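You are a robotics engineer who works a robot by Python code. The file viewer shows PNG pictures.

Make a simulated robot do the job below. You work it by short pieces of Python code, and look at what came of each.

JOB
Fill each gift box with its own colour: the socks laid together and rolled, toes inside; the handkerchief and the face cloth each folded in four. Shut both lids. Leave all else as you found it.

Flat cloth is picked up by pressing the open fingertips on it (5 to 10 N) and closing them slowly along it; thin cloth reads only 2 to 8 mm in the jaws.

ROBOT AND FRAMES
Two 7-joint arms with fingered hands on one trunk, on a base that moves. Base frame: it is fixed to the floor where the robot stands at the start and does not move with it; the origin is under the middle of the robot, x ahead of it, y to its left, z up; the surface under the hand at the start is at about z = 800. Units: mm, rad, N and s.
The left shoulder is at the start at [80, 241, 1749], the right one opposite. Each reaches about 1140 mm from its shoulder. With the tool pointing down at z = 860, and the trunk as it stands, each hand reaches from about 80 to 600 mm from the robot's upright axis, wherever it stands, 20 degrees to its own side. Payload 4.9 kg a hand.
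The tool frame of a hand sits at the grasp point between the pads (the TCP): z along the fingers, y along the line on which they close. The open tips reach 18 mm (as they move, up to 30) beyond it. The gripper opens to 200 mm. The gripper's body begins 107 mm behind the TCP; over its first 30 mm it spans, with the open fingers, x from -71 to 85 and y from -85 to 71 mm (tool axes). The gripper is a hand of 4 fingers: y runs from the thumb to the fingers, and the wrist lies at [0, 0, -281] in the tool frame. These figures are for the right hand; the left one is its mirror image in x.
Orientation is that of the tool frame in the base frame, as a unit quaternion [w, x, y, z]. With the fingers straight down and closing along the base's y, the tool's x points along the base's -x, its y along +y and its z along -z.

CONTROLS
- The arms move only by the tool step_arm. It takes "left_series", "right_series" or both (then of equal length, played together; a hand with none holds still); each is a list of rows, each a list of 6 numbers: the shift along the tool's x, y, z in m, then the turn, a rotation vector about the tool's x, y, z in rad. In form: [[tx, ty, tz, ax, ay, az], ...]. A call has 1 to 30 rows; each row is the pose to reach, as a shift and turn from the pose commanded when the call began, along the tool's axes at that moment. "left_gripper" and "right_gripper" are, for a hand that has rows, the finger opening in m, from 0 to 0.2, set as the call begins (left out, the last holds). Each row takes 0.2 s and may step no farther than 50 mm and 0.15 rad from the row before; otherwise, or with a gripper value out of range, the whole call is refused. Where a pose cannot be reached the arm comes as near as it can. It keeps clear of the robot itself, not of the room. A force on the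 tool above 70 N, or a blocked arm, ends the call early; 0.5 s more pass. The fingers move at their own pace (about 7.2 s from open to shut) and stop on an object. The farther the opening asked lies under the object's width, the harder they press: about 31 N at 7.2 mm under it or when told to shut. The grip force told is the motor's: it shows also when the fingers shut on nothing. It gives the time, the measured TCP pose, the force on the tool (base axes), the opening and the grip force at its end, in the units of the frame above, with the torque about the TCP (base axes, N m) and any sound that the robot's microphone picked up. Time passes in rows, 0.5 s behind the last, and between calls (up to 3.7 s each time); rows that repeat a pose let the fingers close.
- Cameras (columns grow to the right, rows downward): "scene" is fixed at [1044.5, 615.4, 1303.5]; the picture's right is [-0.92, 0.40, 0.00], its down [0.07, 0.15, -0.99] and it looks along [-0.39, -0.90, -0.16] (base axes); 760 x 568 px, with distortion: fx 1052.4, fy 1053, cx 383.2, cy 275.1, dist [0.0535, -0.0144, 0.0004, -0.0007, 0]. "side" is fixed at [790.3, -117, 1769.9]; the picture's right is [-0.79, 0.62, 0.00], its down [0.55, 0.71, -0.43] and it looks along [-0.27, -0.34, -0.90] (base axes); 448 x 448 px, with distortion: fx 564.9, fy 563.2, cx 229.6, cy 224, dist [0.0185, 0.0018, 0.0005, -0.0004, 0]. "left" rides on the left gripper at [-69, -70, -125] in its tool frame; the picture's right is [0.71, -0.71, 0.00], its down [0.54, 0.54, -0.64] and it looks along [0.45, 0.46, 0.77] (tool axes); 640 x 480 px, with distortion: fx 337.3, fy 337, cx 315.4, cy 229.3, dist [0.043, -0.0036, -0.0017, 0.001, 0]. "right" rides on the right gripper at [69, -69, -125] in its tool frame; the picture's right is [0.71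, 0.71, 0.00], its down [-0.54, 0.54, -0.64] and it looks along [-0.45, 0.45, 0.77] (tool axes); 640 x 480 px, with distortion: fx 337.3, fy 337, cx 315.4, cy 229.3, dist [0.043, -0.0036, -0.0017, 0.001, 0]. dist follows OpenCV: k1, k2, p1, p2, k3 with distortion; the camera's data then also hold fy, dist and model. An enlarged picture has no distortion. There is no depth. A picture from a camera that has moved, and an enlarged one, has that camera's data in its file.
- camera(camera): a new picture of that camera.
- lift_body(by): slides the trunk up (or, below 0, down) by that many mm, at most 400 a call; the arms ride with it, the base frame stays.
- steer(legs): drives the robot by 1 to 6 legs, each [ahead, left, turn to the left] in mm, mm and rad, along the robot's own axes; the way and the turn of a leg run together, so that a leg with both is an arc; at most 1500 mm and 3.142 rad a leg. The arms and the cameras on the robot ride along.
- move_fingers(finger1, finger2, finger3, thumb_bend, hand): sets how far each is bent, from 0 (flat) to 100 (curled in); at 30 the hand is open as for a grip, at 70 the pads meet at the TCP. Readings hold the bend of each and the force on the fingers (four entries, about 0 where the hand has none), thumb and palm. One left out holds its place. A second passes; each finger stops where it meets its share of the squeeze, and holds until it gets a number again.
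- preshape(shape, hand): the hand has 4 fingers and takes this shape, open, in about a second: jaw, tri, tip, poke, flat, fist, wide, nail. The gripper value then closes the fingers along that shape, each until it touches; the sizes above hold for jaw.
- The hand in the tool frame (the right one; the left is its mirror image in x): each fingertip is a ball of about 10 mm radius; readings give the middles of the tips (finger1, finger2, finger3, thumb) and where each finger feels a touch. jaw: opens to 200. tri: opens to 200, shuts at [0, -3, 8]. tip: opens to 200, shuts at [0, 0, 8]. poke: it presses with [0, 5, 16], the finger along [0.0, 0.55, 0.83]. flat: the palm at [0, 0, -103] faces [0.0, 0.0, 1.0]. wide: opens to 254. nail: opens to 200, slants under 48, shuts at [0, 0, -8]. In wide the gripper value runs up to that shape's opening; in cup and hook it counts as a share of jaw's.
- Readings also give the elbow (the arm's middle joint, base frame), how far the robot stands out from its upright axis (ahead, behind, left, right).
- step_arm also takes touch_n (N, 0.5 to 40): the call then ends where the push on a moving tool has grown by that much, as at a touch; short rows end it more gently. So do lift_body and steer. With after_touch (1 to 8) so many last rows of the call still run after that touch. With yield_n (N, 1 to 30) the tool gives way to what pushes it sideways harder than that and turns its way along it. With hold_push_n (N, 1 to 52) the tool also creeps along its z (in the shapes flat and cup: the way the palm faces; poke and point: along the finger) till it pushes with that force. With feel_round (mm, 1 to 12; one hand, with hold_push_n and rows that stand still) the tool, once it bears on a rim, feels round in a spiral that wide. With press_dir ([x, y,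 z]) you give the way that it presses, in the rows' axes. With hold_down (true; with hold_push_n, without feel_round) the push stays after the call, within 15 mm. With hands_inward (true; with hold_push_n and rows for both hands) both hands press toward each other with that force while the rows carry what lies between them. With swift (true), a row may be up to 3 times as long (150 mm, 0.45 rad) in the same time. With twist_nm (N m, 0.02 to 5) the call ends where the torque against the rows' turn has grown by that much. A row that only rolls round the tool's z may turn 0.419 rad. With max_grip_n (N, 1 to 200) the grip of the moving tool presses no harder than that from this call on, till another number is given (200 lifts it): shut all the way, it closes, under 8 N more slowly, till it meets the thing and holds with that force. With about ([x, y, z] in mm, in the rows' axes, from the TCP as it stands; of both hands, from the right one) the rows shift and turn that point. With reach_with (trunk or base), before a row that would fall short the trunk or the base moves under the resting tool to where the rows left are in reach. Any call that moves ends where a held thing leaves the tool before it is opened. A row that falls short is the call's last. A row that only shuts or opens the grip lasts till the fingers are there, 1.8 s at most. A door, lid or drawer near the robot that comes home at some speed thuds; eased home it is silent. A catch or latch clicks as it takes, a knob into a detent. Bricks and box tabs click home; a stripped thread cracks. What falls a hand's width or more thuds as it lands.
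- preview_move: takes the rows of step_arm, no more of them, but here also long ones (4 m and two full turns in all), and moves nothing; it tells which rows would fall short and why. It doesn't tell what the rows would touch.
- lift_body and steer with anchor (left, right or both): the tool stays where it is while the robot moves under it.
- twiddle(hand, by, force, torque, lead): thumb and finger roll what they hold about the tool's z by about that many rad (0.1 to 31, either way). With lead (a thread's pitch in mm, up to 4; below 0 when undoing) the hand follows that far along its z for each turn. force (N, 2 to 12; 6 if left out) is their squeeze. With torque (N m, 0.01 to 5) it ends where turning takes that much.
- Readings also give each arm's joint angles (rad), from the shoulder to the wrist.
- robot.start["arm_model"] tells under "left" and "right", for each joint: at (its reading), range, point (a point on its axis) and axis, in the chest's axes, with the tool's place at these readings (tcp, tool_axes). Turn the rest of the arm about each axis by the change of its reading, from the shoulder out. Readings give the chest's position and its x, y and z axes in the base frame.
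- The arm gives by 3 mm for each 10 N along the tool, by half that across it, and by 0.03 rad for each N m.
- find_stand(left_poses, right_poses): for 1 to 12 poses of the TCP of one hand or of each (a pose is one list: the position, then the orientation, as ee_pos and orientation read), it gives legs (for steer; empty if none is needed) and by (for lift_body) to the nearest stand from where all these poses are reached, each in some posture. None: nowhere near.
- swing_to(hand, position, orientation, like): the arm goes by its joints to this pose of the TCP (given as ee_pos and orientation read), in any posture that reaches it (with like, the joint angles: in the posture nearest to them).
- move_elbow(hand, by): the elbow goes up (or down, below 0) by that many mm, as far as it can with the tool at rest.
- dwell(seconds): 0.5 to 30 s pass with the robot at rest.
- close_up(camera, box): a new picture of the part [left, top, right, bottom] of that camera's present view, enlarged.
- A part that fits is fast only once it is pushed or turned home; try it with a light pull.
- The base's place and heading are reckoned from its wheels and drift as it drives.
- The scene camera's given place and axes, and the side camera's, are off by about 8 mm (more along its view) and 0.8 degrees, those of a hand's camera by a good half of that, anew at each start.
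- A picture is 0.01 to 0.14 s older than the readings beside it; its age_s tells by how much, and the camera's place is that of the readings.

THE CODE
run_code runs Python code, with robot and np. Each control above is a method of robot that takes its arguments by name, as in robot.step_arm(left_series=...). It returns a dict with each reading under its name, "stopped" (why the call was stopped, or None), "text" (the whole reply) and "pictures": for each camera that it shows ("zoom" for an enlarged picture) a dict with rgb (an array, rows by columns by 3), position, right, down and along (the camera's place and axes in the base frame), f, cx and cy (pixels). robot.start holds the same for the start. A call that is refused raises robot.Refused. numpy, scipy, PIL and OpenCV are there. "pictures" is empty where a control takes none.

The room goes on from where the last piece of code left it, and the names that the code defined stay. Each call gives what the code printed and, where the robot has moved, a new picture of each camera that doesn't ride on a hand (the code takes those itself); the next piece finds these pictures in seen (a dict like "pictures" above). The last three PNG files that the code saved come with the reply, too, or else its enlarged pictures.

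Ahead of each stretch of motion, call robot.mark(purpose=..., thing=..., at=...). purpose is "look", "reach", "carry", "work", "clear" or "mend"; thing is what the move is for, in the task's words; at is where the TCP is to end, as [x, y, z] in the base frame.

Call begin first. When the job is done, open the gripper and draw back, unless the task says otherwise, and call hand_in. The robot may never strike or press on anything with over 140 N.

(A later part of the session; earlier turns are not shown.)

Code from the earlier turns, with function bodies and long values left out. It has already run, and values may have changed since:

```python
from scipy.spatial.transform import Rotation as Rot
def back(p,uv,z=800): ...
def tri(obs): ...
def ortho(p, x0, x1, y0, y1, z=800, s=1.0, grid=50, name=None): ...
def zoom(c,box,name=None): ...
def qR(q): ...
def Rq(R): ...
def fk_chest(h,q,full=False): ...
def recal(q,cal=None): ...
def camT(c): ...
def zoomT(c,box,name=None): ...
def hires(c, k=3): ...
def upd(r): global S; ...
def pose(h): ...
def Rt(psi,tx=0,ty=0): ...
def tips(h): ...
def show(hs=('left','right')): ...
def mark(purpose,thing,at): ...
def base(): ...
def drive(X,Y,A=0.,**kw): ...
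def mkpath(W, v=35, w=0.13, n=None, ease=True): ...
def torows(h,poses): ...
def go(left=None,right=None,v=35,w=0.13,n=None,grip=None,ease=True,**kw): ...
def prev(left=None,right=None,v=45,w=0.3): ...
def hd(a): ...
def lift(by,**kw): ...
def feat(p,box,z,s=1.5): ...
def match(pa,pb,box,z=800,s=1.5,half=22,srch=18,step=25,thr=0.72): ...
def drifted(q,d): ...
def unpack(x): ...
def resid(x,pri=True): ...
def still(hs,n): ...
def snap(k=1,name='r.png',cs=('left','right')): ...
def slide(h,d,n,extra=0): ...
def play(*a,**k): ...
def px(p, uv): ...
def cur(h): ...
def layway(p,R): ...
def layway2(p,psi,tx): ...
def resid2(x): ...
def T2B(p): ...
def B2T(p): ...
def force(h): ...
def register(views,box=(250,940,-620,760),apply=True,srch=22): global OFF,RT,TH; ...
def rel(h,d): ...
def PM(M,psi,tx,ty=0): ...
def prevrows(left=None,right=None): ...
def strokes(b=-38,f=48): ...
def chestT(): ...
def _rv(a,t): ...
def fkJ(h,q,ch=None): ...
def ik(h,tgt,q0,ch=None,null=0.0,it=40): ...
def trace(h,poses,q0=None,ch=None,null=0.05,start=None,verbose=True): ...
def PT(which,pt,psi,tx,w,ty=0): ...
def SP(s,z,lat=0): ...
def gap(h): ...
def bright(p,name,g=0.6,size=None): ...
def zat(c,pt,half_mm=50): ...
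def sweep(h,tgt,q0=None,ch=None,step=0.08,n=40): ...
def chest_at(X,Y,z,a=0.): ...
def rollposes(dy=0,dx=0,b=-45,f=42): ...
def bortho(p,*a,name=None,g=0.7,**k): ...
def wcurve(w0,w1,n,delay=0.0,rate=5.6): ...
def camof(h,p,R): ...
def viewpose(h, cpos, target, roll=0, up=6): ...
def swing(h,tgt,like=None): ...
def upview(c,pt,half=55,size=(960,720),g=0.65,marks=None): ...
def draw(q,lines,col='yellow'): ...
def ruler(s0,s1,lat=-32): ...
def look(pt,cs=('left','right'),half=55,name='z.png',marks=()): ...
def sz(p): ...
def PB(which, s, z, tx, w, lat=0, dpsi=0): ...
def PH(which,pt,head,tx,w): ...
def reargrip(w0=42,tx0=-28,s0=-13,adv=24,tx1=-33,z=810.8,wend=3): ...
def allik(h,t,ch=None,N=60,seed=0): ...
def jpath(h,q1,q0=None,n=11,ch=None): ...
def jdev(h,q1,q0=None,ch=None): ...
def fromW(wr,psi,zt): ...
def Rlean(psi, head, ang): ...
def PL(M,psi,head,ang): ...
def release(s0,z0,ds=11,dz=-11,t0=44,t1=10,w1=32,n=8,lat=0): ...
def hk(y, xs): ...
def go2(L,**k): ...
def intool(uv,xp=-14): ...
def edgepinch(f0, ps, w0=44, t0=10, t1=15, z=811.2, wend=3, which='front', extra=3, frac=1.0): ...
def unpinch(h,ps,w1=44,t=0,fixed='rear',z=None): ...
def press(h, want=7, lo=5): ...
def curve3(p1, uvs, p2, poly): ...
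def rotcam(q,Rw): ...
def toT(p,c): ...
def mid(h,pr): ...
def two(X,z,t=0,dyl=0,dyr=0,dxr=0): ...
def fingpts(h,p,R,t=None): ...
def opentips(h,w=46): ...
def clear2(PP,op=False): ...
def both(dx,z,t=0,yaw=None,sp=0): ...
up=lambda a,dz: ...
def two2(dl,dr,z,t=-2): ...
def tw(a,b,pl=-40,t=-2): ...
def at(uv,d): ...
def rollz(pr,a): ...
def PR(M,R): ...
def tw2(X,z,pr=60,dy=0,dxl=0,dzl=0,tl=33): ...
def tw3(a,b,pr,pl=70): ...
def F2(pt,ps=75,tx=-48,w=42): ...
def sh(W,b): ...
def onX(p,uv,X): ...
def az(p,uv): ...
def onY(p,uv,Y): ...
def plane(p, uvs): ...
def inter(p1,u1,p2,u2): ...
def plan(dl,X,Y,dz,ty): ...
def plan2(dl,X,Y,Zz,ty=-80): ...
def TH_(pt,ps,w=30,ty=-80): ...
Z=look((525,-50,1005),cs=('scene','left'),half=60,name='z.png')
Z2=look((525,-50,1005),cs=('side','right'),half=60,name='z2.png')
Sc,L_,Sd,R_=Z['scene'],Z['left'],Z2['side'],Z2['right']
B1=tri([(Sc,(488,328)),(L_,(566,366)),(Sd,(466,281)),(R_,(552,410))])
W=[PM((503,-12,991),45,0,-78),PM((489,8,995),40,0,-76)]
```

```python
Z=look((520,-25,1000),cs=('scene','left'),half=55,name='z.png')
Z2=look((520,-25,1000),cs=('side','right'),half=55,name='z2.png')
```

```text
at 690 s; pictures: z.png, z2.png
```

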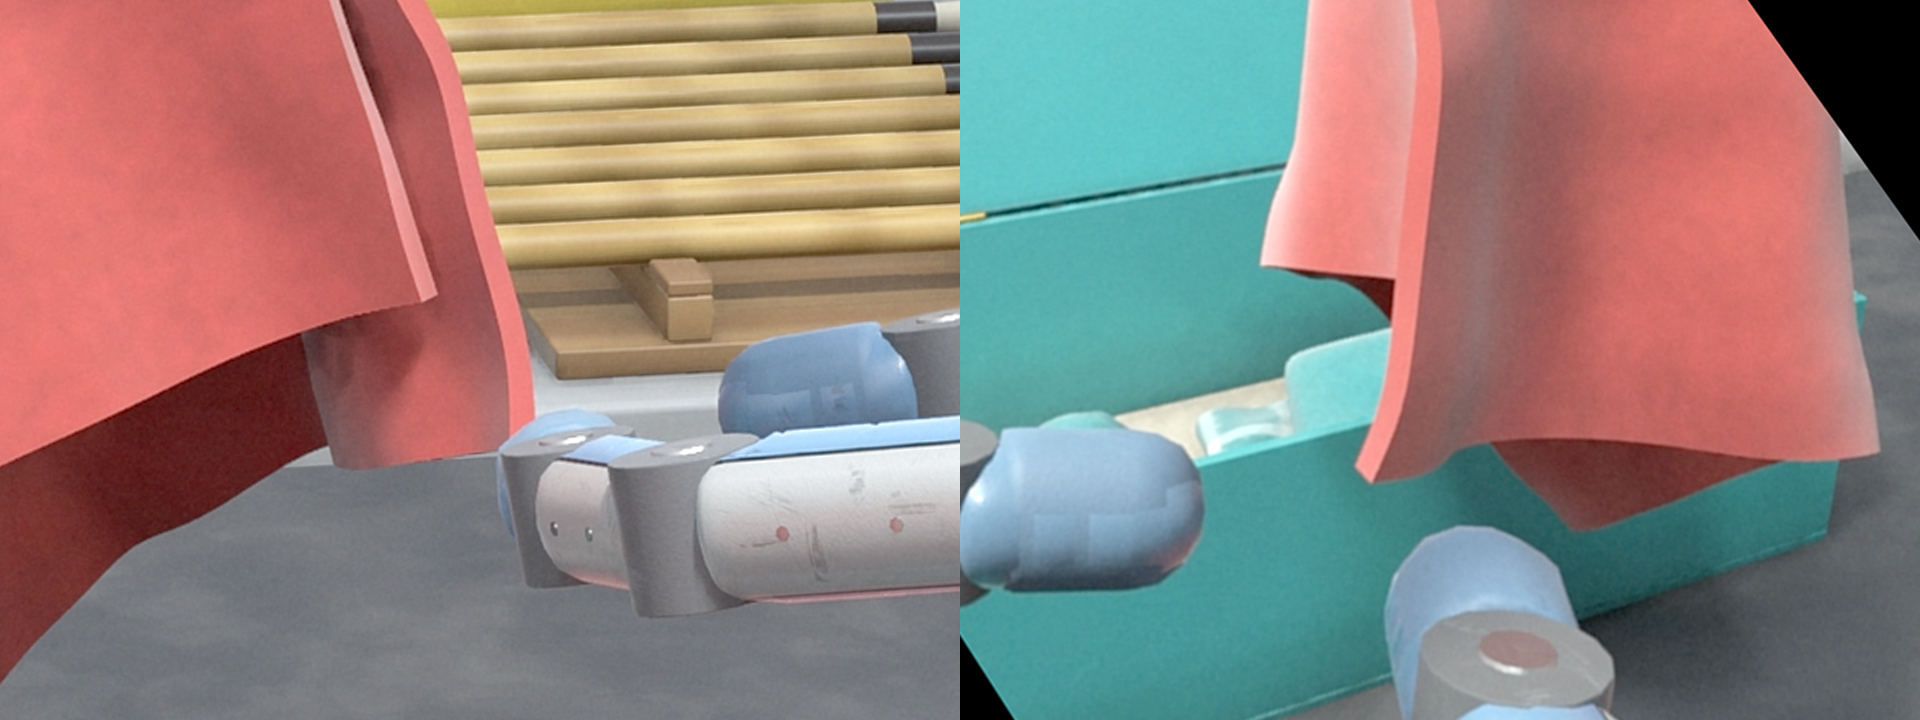

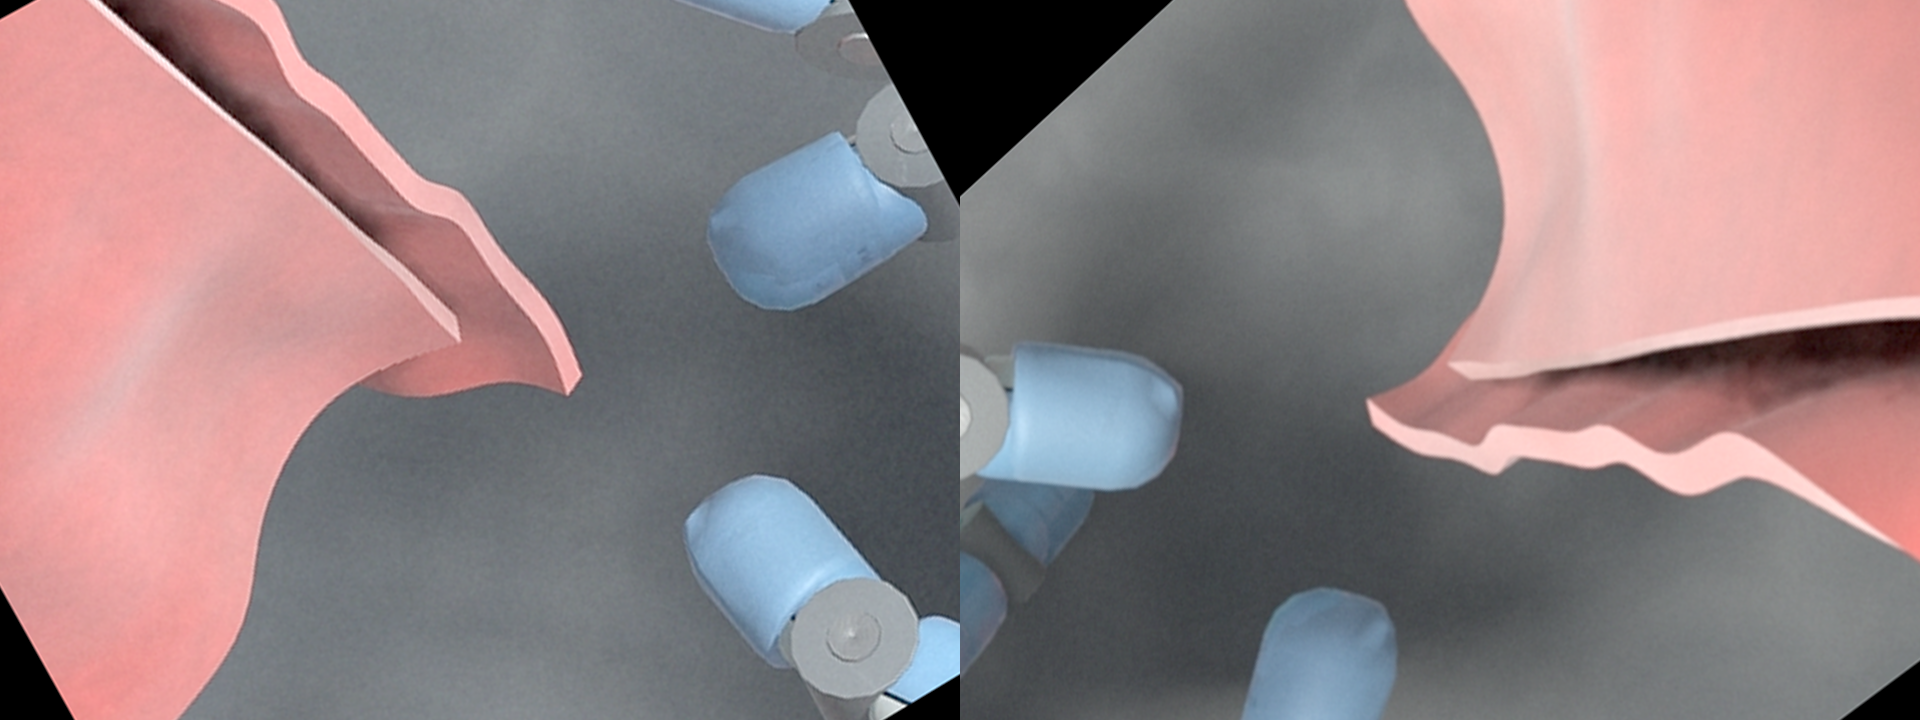

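```python
Sc,L_,Sd,R_=Z['scene'],Z['left'],Z2['side'],Z2['right']
B2=tri([(L_,(405,474)),(Sd,(575,385)),(R_,(410,410))]);print('long',B2)
B1=tri([(Sc,(428+16,298)),(Sd,(459,332)),(R_,(500,370))]);print('short',B1)
E3=curve3(L_,[(440,474),(480,464),(505,448)],Sd,[(573,390),(540,385),(500,382),(450,394),(400,394),(360,384)])
s2=E3[1]-B2[0];s2/=np.linalg.norm(s2);print(s2)
psl=np.degrees(np.arctan2(s2[1],s2[0]))+90;print(psl)
up=np.array([0,0,1.]);up=up-up@s2*s2;up/=np.linalg.norm(up)
Gl=B2[0]+13*s2+12*up;print(Gl,np.linalg.norm(Gl+2.5*s2-B1[0]))
```

```text
long (array([509.9, -12.6, 990.2]), array([4.1, 2.1, 2. ]))
short (array([ 522.9,  -27.5, 1010. ]), array([2.3, 0.7, 1.6]))
(440, 474) (array([509.9, -14.4, 988.5]), array([0.5, 0.5]))
(480, 464) (array([513.5, -22. , 985.7]), array([0., 0.]))
(505, 448) (array([521.3, -30. , 981.9]), array([0., 0.]))
[ 0.32650459 -0.85253977 -0.40813074]
20.955776730632294
[515.8961618  -28.25664471 995.84938228] 16.63683186921207
at 690 s; pictures: none, as the robot has not moved
```

```python
Gl=np.array([519.,-25.5,995.])
W=[PM(Gl,36,0,-72)]
r=prev(W)
PP=mkpath({'left':W},12,0.06);PP['right']=[cur('right')]*len(PP['left']);print(len(PP['left']),min(clear2(PP)))
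mark('reach','red face cloth',W[-1][0])
r=play({'left':PP['left']})
print(tips('left').round())
Z=look(Gl,cs=('scene','left'),half=45,name='z.png')
Z2=look(Gl,cs=('side','right'),half=45,name='z2.png')
```

```text
every row is in reach
left fingertips at the last pose, as now bent (base frame): [[470.0, -251.0, 1140.0], [490.0, -221.0, 995.0], [451.0, -162.0, 863.0], [441.0, -232.0, 995.0]]
6 70
[[ 535.  -45. 1141.]
 [ 540.  -10.  995.]
 [ 481.   29.  864.]
 [ 499.  -39.  994.]]
at 694 s; pictures: scene, side, z.png, z2.png
```

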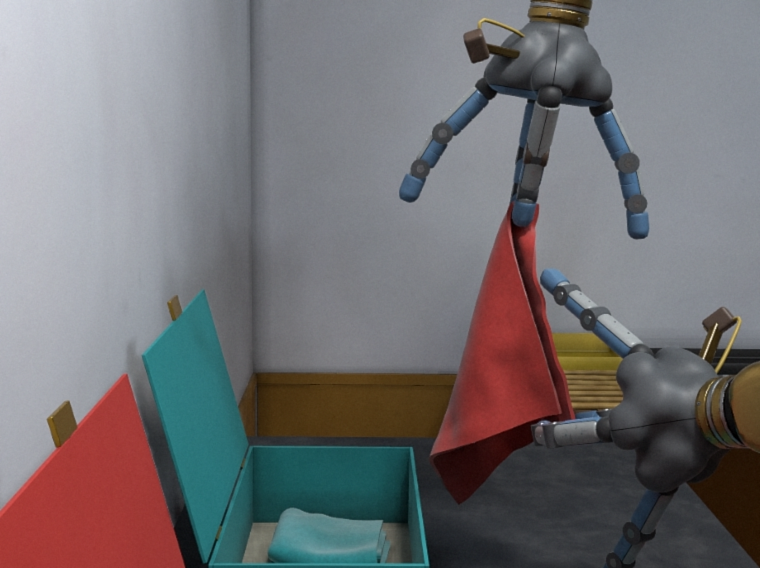

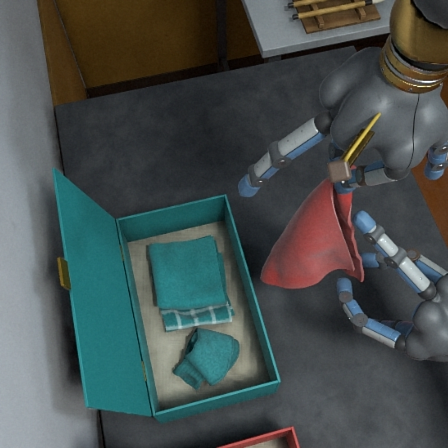

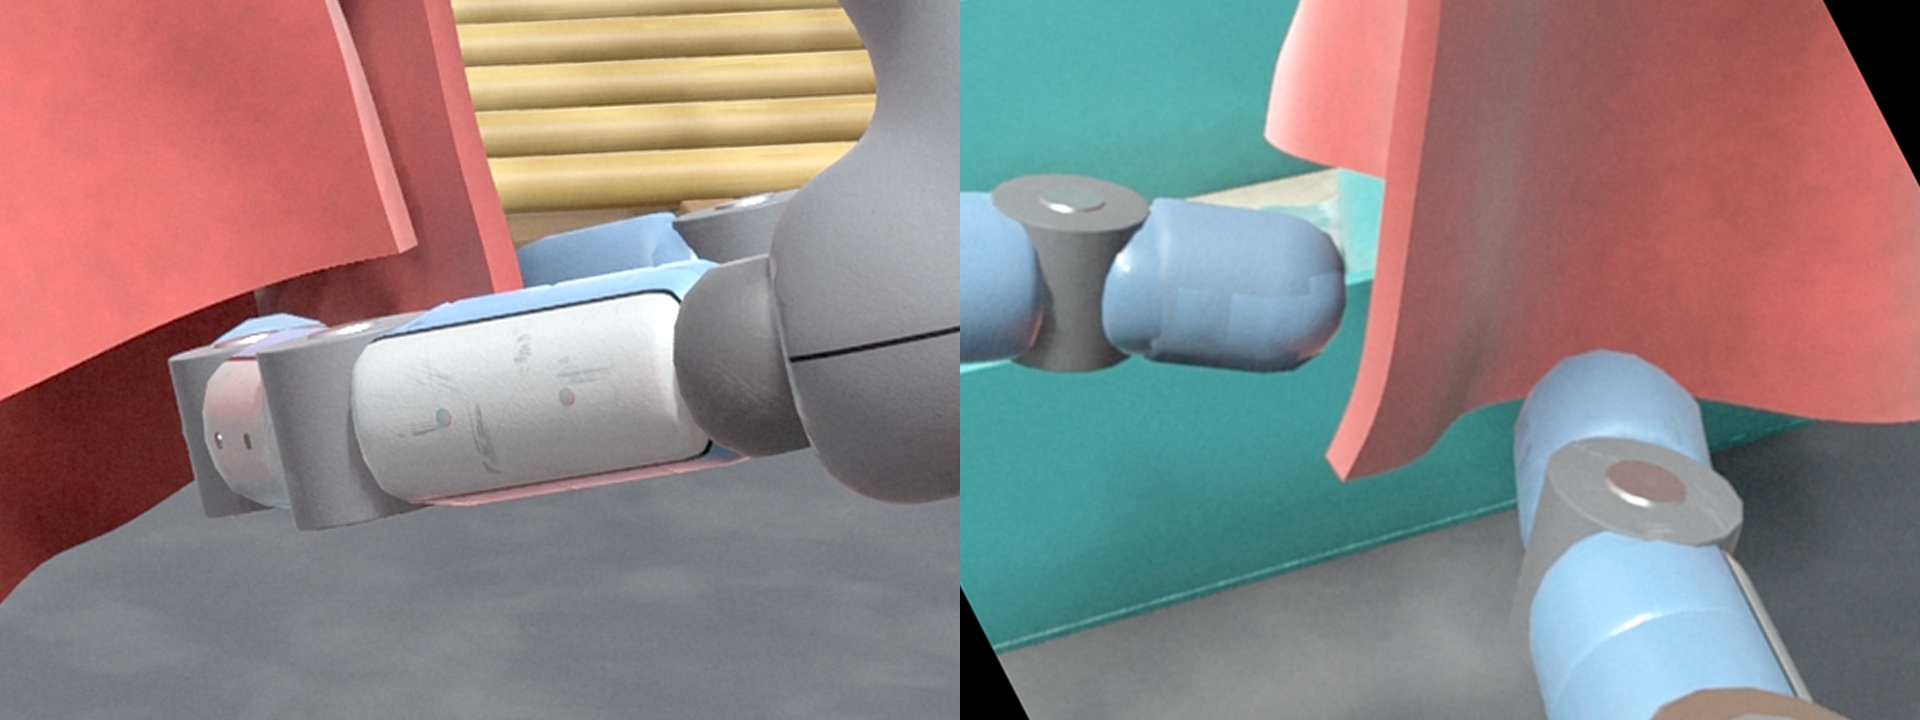

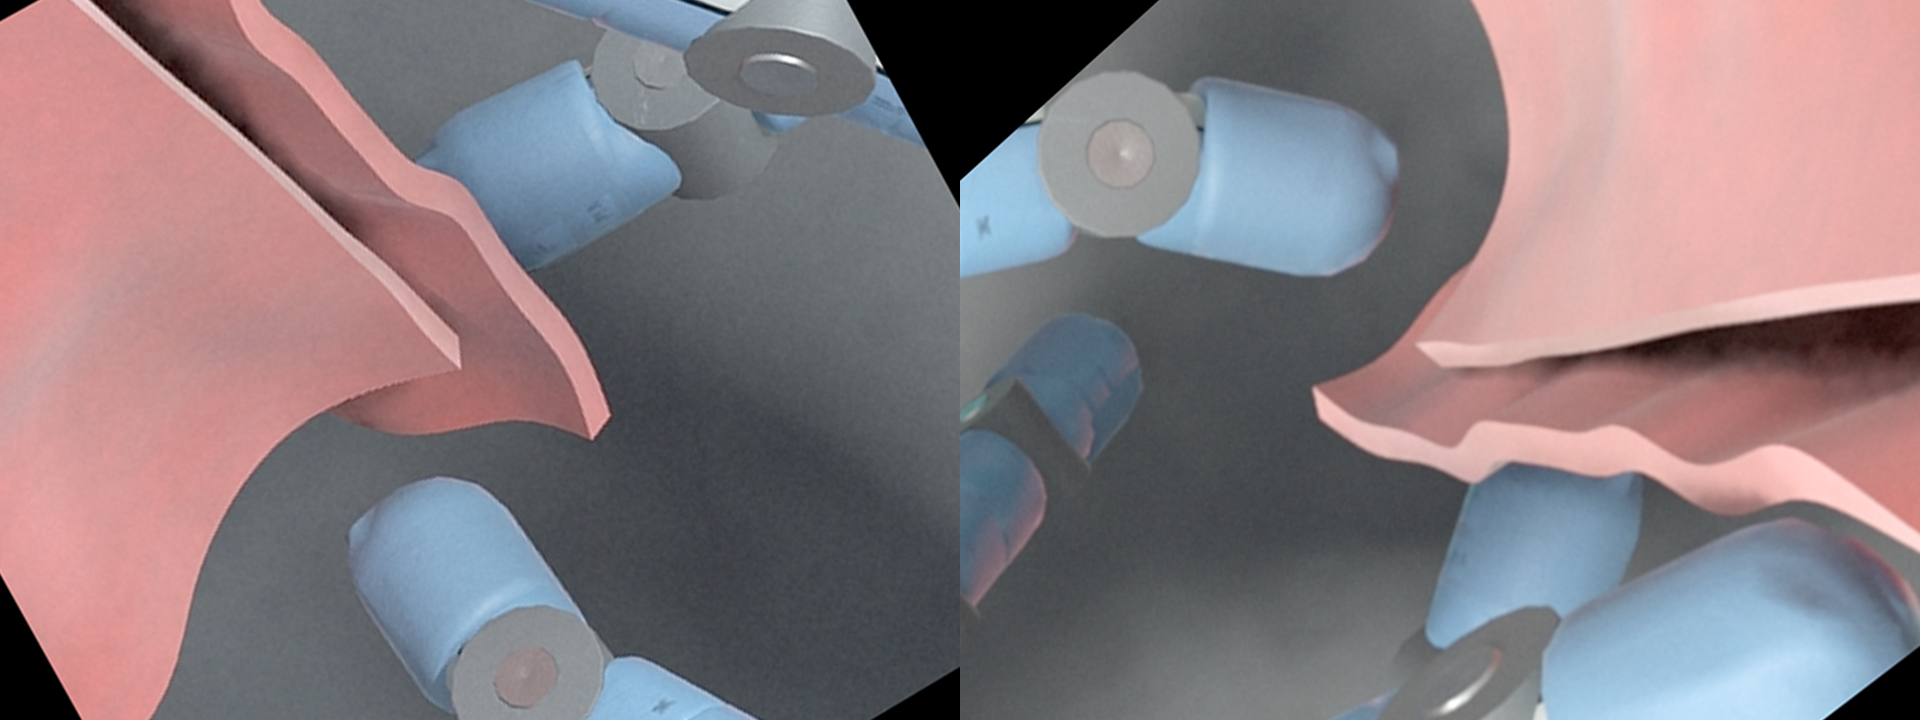

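```python
r=play(still(['left'],8),{'left':0})
show(['left']);print(gap('left'),gap('right'))
Z=look(Gl,cs=('scene','left'),half=40,name='z.png')
Z2=look(Gl,cs=('side','right'),half=40,name='z2.png')
```

```text
t 696.9 stopped None
left [515.3 -17.9 997.5] psi 36.2 z [ 0.56 -0.77 -0.31] F [-2.9 -3.   4.7] w 0.0 gf 14.5 ff [0.0, 0.1, 0.1, 0.0, 0.1, 0.0]
   tips [[-115.3, 0.0, 5.7], [0.2, 8.7, 12.0], [115.5, 0.1, 6.0], [-0.4, -10.8, 11.5]] q [0.808, 0.979, -2.297, 2.072, 2.499, 0.641, -0.063] el [ 339.  595. 1208.]
19.5 18.2
at 697 s; pictures: scene, side, z.png, z2.png
```

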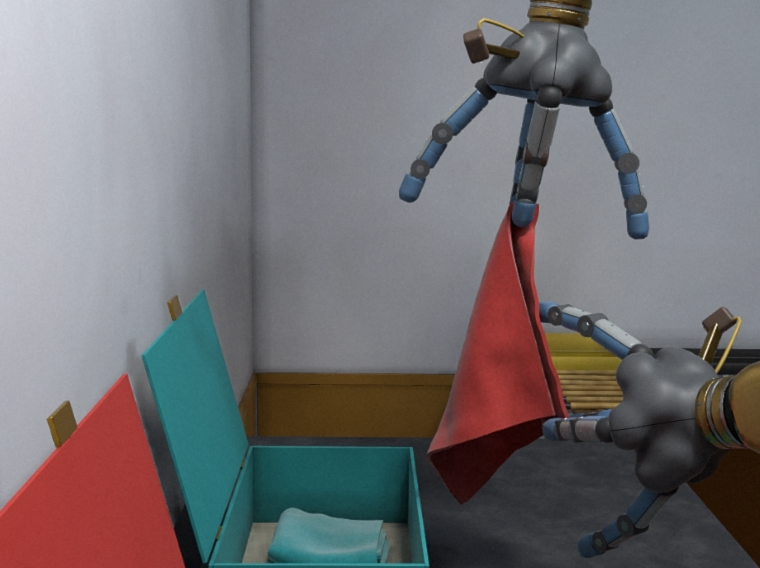

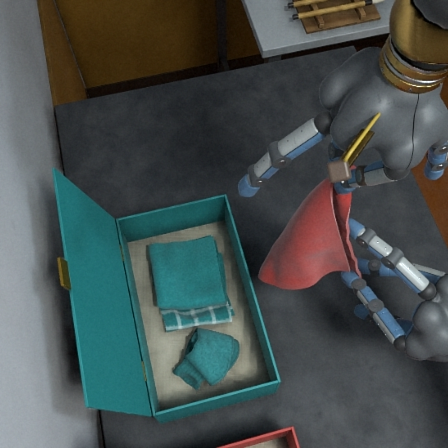

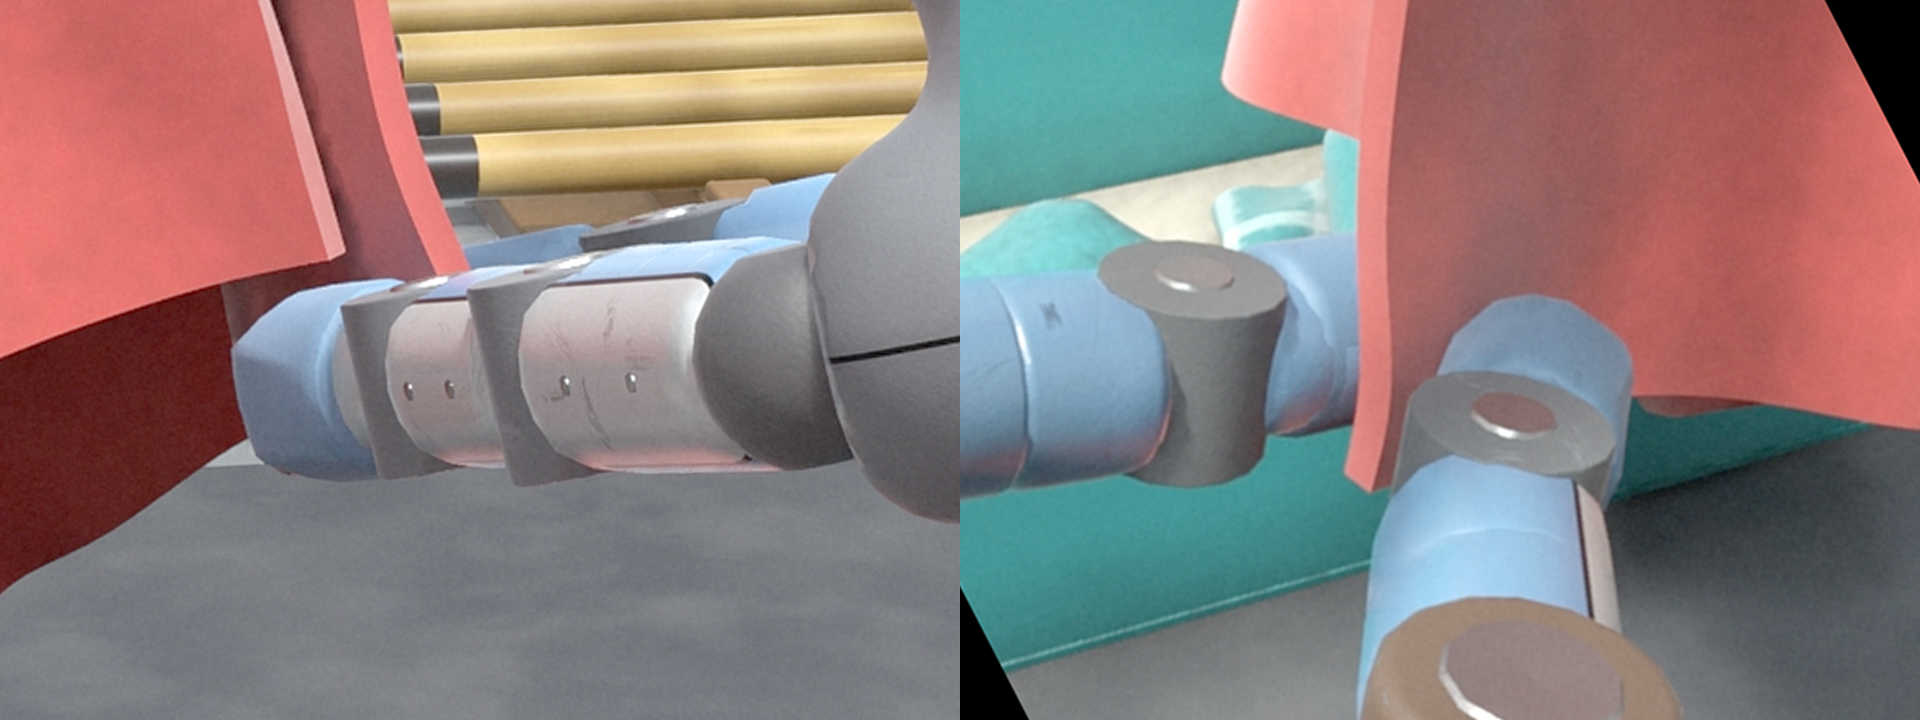

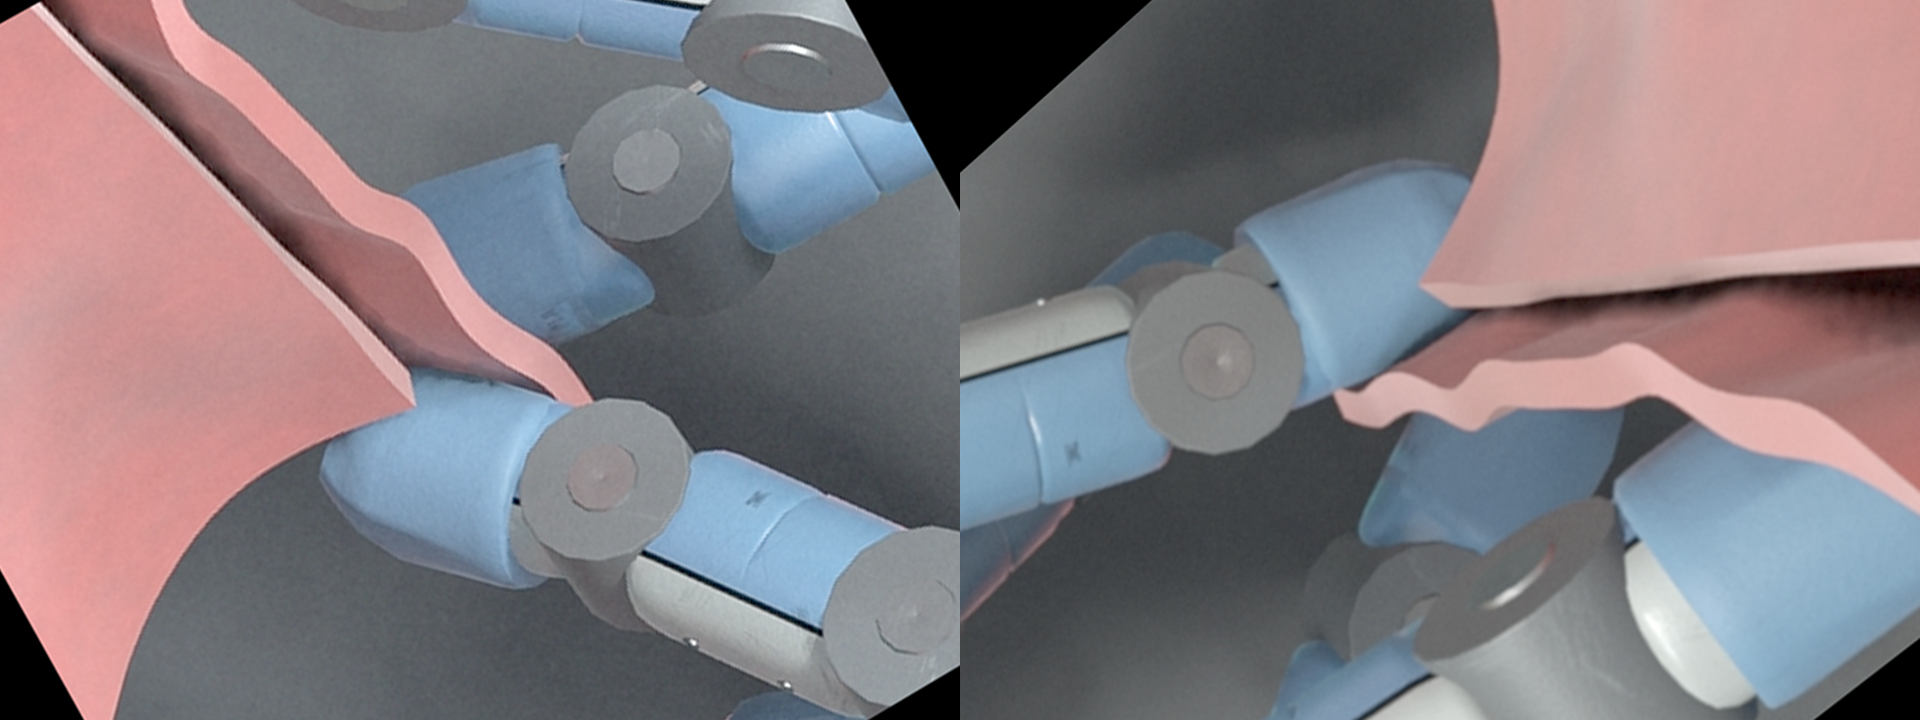

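```python
def RR(M,ps,tx,roll,ty=0): return PR(M,Rt(ps,tx,ty)@Rot.from_euler('z',roll,degrees=True).as_matrix())
YL,YR=100,-108
def two(X,z,t=0,roll=45,ps=-90,tx=52,dyl=0,dyr=0,dxr=0): return PM([X,YL+dyl,z],-20,-t),RR([X+dxr,YR+dyr,z],ps,tx,roll)
Rp=[np.array(a,float) for a in [(540,-85,1190),(500,-103,1160),(455,-108,1120),(420,-108,1085)]]
Vv=[np.array(a,float) for a in [(-35,100,-182),(-20,160,-135),(-8,198,-62),(0,208,0)]]
Vv=[v*208/np.linalg.norm(v) for v in Vv]
WR=[RR(p,-90,tx,ro) for p,tx,ro in zip(Rp,[16,34,46,52],[3,14,30,45])]
WL=[PM(p+v,ps,0,ty) for p,v,ps,ty in zip(Rp,Vv,[15,-5,-16,-20],[-64,-48,-24,-6])]
L1=[two(410,1035),two(440,1008),two(490,968,roll=42),two(542,918,roll=36)]
L2=[two(505,902,8,22,-94),two(467,870,18,10,-98),two(438,842,24,2,-101),two(424,827,26,0,-102)]
r=prev(WL+[a[0] for a in L1+L2],WR+[a[1] for a in L1+L2])
o=trace('left',WL+[a[0] for a in L1+L2]);o=trace('right',WR+[a[1] for a in L1+L2])
PP=mkpath({'left':WL,'right':WR},28,0.12);print(len(PP['left']),clear2(PP))
print([int(np.linalg.norm(mid('left',a)-mid('right',b))) for a,b in zip(PP['left'],PP['right'])])
for a in L1+L2:
    q=fingpts('right',*a[1]);print(clear2({'left':[a[0]],'right':[a[1]]}),q[q[:,0].argmax()].round(),q[:,2].min().round(),fingpts('left',*a[0])[:,2].min().round())
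```

```text
every row is in reach
left fingertips at the last pose, as now bent (base frame): [[348.0, -156.0, 828.0], [435.0, -80.0, 828.0], [506.0, 11.0, 829.0], [422.0, -67.0, 819.0]]
right fingertips at the last pose, as now bent (base frame): [[438.0, -333.0, 827.0], [343.0, -272.0, 814.0], [250.0, -199.0, 827.0], [348.0, -261.0, 829.0]]
0 [ 0.72  1.33 -2.3   2.07  2.52  0.26  0.13] mg 0.26 j3 e 0.000 el [ 415.  622. 1346.]
1 [ 0.55  1.68 -2.34  2.08  2.42 -0.05  0.37] mg 0.23 j3 e 0.000 el [ 469.  573. 1500.]
2 [ 0.14  2.14 -2.57  2.2   2.31 -0.08  0.75] mg -0.01 j3 e 0.000 el [ 468.  397. 1689.]
3 [ 0.18  2.09 -2.27  2.26  1.62 -0.63  1.52] mg 0.07 j2 e 0.000 el [ 472.  402. 1681.]
4 [ 0.26  1.75 -2.1   2.22  1.38 -1.05  1.62] mg 0.34 j4 e 0.000 el [ 511.  441. 1537.]
5 [ 0.32  1.6  -2.05  2.14  1.32 -1.16  1.51] mg 0.43 j4 e 0.000 el [ 509.  469. 1472.]
6 [ 0.35  1.48 -2.04  1.98  1.29 -1.19  1.36] mg 0.53 j3 e 0.000 el [ 502.  480. 1422.]
7 [ 0.35  1.37 -2.02  1.79  1.26 -1.19  1.2 ] mg 0.54 j3 e 0.000 el [ 494.  477. 1374.]
8 [ 0.41  1.3  -2.07  1.95  0.96 -1.21  1.39] mg 0.50 j3 e 0.000 el [ 477.  500. 1340.]
9 [ 0.48  1.17 -2.17  2.06  0.58 -1.28  1.56] mg 0.39 j3 e 0.000 el [ 445.  517. 1281.]
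10 [ 0.54  1.04 -2.27  2.09  0.32 -1.33  1.6 ] mg 0.30 j3 e 0.000 el [ 408.  528. 1230.]
11 [ 0.6   0.96 -2.31  2.08  0.21 -1.35  1.57] mg 0.26 j3 e 0.000 el [ 380.  535. 1201.]
0 [ 1.12  1.63 -1.64  2.18  1.73 -1.23  2.65] mg 0.35 j7 e 0.000 el [ 302. -502. 1506.]
1 [ 1.38  1.44 -1.7   2.21  1.82 -1.12  2.55] mg 0.35 j4 e 0.000 el [ 195. -545. 1416.]
2 [ 1.55  1.35 -1.86  2.21  1.93 -1.01  2.56] mg 0.32 j1 e 0.000 el [ 118. -551. 1372.]
3 [ 1.61  1.4  -2.04  2.2   2.06 -0.87  2.58] mg 0.26 j1 e 0.000 el [  91. -557. 1385.]
4 [ 1.57  1.41 -2.17  2.15  2.09 -0.77  2.47] mg 0.30 j1 e 0.000 el [ 105. -556. 1387.]
5 [ 1.5   1.38 -2.17  2.04  2.13 -0.76  2.42] mg 0.37 j1 e 0.000 el [ 137. -549. 1372.]
6 [ 1.41  1.27 -2.13  1.87  2.12 -0.82  2.33] mg 0.44 j3 e 0.000 el [ 172. -529. 1329.]
7 [ 1.32  1.14 -2.06  1.65  2.09 -0.91  2.18] mg 0.51 j3 e 0.000 el [ 205. -495. 1276.]
8 [ 1.45  1.09 -2.11  1.74  1.97 -0.87  2.  ] mg 0.41 j1 e 0.000 el [ 151. -498. 1255.]
9 [ 1.56  1.06 -2.21  1.78  1.91 -0.79  1.79] mg 0.30 j1 e 0.000 el [ 106. -496. 1240.]
10 [ 1.62  1.06 -2.31  1.79  1.92 -0.69  1.62] mg 0.25 j1 e 0.000 el [  82. -496. 1238.]
11 [ 1.62  1.07 -2.37  1.79  1.95 -0.64  1.54] mg 0.20 j3 e 0.000 el [  79. -497. 1240.]
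16 [97, 94, 91, 89, 89, 90, 92, 94, 94, 96, 99, 101, 95, 86, 80, 77]
[217, 213, 210, 207, 207, 207, 207, 207, 207, 207, 208, 208, 206, 207, 207, 208]
[74] [ 508. -213. 1117.] 972.0 1031.0
[74] [ 538. -213. 1090.] 945.0 1004.0
[79] [ 587. -210. 1054.] 908.0 964.0
[87] [ 638. -203. 1012.] 865.0 914.0
[96] [ 610. -142.  869.] 869.0 897.0
[102] [ 578. -136.  855.] 855.0 863.0
[103] [ 550. -133.  840.] 829.0 834.0
[103] [ 537. -132.  828.] 814.0 819.0
at 697 s; pictures: scene, side
```

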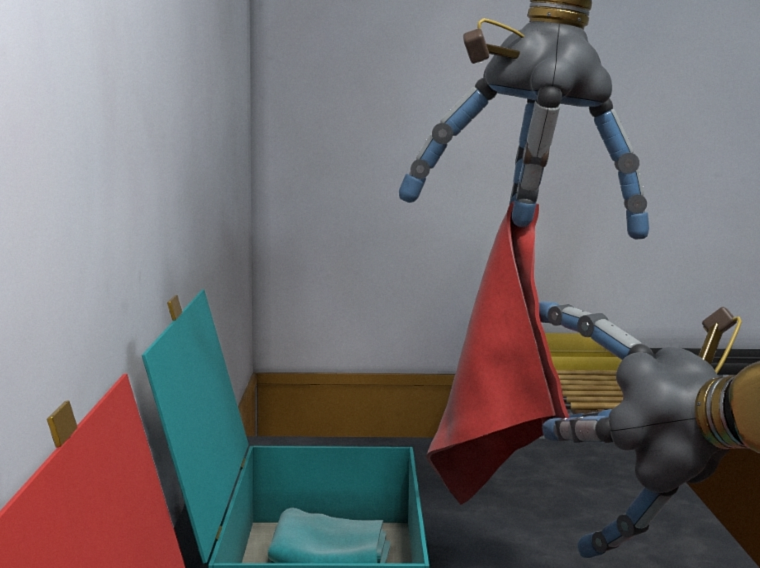

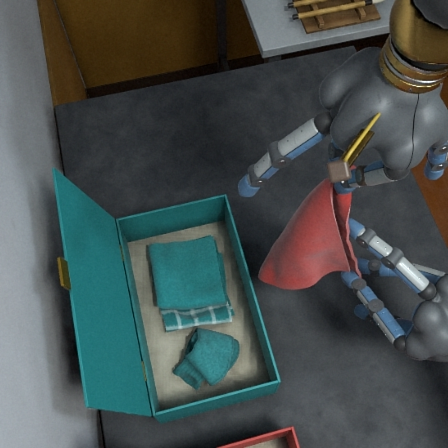

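```python
Vv=[np.array(a,float) for a in [(-35,100,-182),(-20,160,-135),(-8,198,-62),(0,208,0)]]
Vv=[v*208/np.linalg.norm(v) for v in Vv]
for pl,tl in [([10,-12,-18,-20],[-80,-68,-36,-6]),([8,-15,-20,-20],[-84,-72,-40,-6])]:
    WL=[PM(p+v,ps,0,ty) for p,v,ps,ty in zip(Rp,Vv,pl,tl)]
    PP=mkpath({'left':WL,'right':WR},28,0.12);print(len(PP['left']),clear2(PP))
    o=trace('left',PP['left'][::2])
r=prev(WL,WR,v=28,w=0.12)
```

```text
19 [98, 96, 97, 100, 104, 107, 112, 117, 117, 115, 115, 111, 104, 97, 92, 87, 83, 79, 77]
0 [ 0.81  1.   -2.3   2.05  2.44  0.55  0.  ] mg 0.27 j3 e 0.000 el [ 343.  605. 1214.]
1 [ 0.99  0.95 -2.24  1.97  2.18  0.09  0.13] mg 0.32 j3 e 0.000 el [ 290.  637. 1197.]
2 [ 1.13  0.84 -2.11  1.89  2.12 -0.39  0.07] mg 0.46 j3 e 0.000 el [ 241.  634. 1163.]
3 [ 1.04  0.95 -2.03  1.88  2.1  -0.58  0.15] mg 0.54 j3 e 0.000 el [ 283.  649. 1204.]
4 [ 0.96  1.08 -1.99  1.91  2.04 -0.7   0.27] mg 0.58 j3 e 0.000 el [ 324.  658. 1252.]
5 [ 0.88  1.29 -2.01  2.04  1.84 -0.65  0.58] mg 0.53 j4 e 0.000 el [ 374.  665. 1337.]
6 [ 0.78  1.45 -1.99  2.14  1.63 -0.72  0.91] mg 0.42 j4 e 0.000 el [ 414.  646. 1406.]
7 [ 0.67  1.53 -1.93  2.22  1.47 -0.89  1.2 ] mg 0.34 j4 e 0.000 el [ 447.  609. 1445.]
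8 [ 0.53  1.57 -1.88  2.26  1.41 -1.12  1.4 ] mg 0.30 j4 e 0.000 el [ 478.  557. 1467.]
9 [ 0.47  1.56 -1.85  2.26  1.4  -1.26  1.47] mg 0.30 j4 e 0.000 el [ 490.  528. 1464.]
20 [98, 97, 98, 102, 109, 112, 116, 121, 125, 123, 122, 118, 110, 102, 95, 89, 86, 82, 79, 77]
0 [ 0.82  0.99 -2.3   2.04  2.42  0.54  0.01] mg 0.27 j3 e 0.000 el [ 340.  605. 1211.]
1 [ 1.05  0.88 -2.23  1.95  2.12  0.03  0.14] mg 0.34 j3 e 0.000 el [ 265.  631. 1174.]
2 [ 1.23  0.68 -2.09  1.83  2.13 -0.52 -0.03] mg 0.48 j3 e 0.000 el [ 195.  603. 1119.]
3 [ 1.11  0.8  -1.98  1.81  2.11 -0.7   0.06] mg 0.58 j3 e 0.000 el [ 244.  624. 1156.]
4 [ 1.01  0.91 -1.9   1.8   2.09 -0.89  0.12] mg 0.66 j3 e 0.000 el [ 288.  633. 1192.]
5 [ 0.96  1.09 -1.93  1.95  1.9  -0.82  0.39] mg 0.62 j4 e 0.000 el [ 329.  659. 1260.]
6 [ 0.88  1.27 -1.92  2.08  1.71 -0.83  0.69] mg 0.48 j4 e 0.000 el [ 373.  662. 1331.]
7 [ 0.77  1.39 -1.9   2.18  1.52 -0.92  1.01] mg 0.38 j4 e 0.000 el [ 416.  638. 1386.]
8 [ 0.63  1.47 -1.86  2.25  1.41 -1.1   1.27] mg 0.32 j4 e 0.000 el [ 454.  593. 1423.]
9 [ 0.5   1.52 -1.83  2.26  1.38 -1.27  1.43] mg 0.30 j4 e 0.000 el [ 483.  543. 1445.]
every row is in reach
left fingertips at the last pose, as now bent (base frame): [[345.0, -155.0, 1099.0], [430.0, -79.0, 1081.0], [502.0, 11.0, 1076.0], [416.0, -65.0, 1081.0]]
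right fingertips at the last pose, as now bent (base frame): [[395.0, -343.0, 1021.0], [331.0, -265.0, 1074.0], [285.0, -186.0, 1150.0], [346.0, -261.0, 1086.0]]
at 697 s; pictures: scene, side
```

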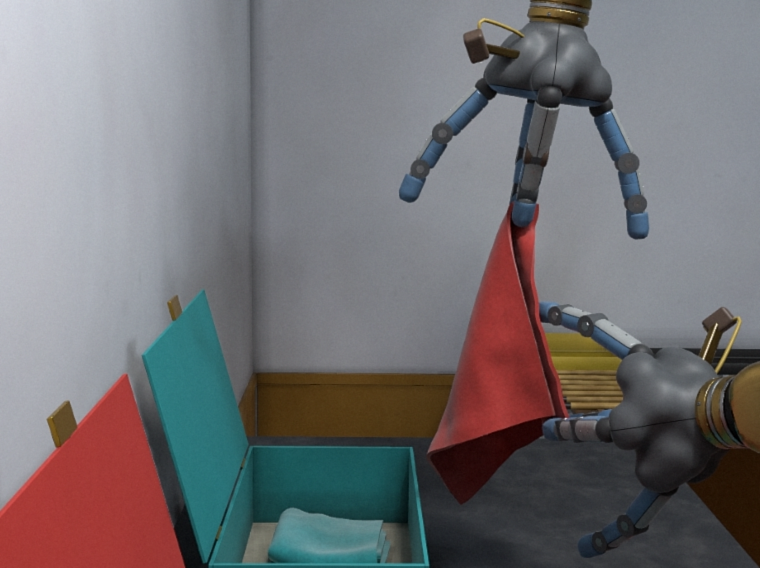

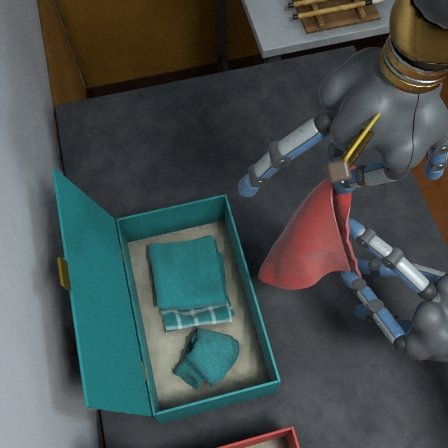

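```python
WL=[PM(p+v,ps,0,ty) for p,v,ps,ty in zip(Rp,Vv,[10,-12,-18,-20],[-80,-68,-36,-6])]
PP=mkpath({'left':WL,'right':WR},28,0.12)
mark('work','red face cloth',WL[-1][0])
r=play(PP)
show();print(gap('left'),gap('right'))
Z=look([420,0,970],cs=('scene','side'),half=170,name='z.png')
P=snap(1)
```

```text
t 701.7 stopped None
left [ 420.7  100.9 1093.7] psi -19.7 z [-0.04 -0.1  -0.99] F [-1.1  1.2  0. ] w 0.0 gf 13.9 ff [0.0, 0.1, 0.0, 0.0, 0.0, 0.0]
   tips [[-115.3, 0.0, 5.7], [1.0, 8.2, 11.9], [115.5, 0.1, 6.0], [-0.9, -12.2, 11.5]] q [0.312, 1.948, -2.114, 2.278, 1.534, -0.819, 1.527] el [ 484.  455. 1625.]
right [ 420.4 -115.3 1089.7] psi -121.4 z [ 0.    0.79 -0.62] F [1.7 3.1 1.1] w 0.0 gf 14.2 ff [0.1, 0.0, 0.0, 0.0, 0.1, 0.1]
   tips [[115.2, -0.4, 7.2], [2.6, 13.9, 10.7], [-116.6, 0.2, 7.1], [-0.1, -4.2, 11.7]] q [1.644, 1.321, -1.995, 2.215, 1.979, -0.946, 2.649] el [  74. -553. 1354.]
20.5 18.3
at 702 s; pictures: scene, side, z.png, r.png
```

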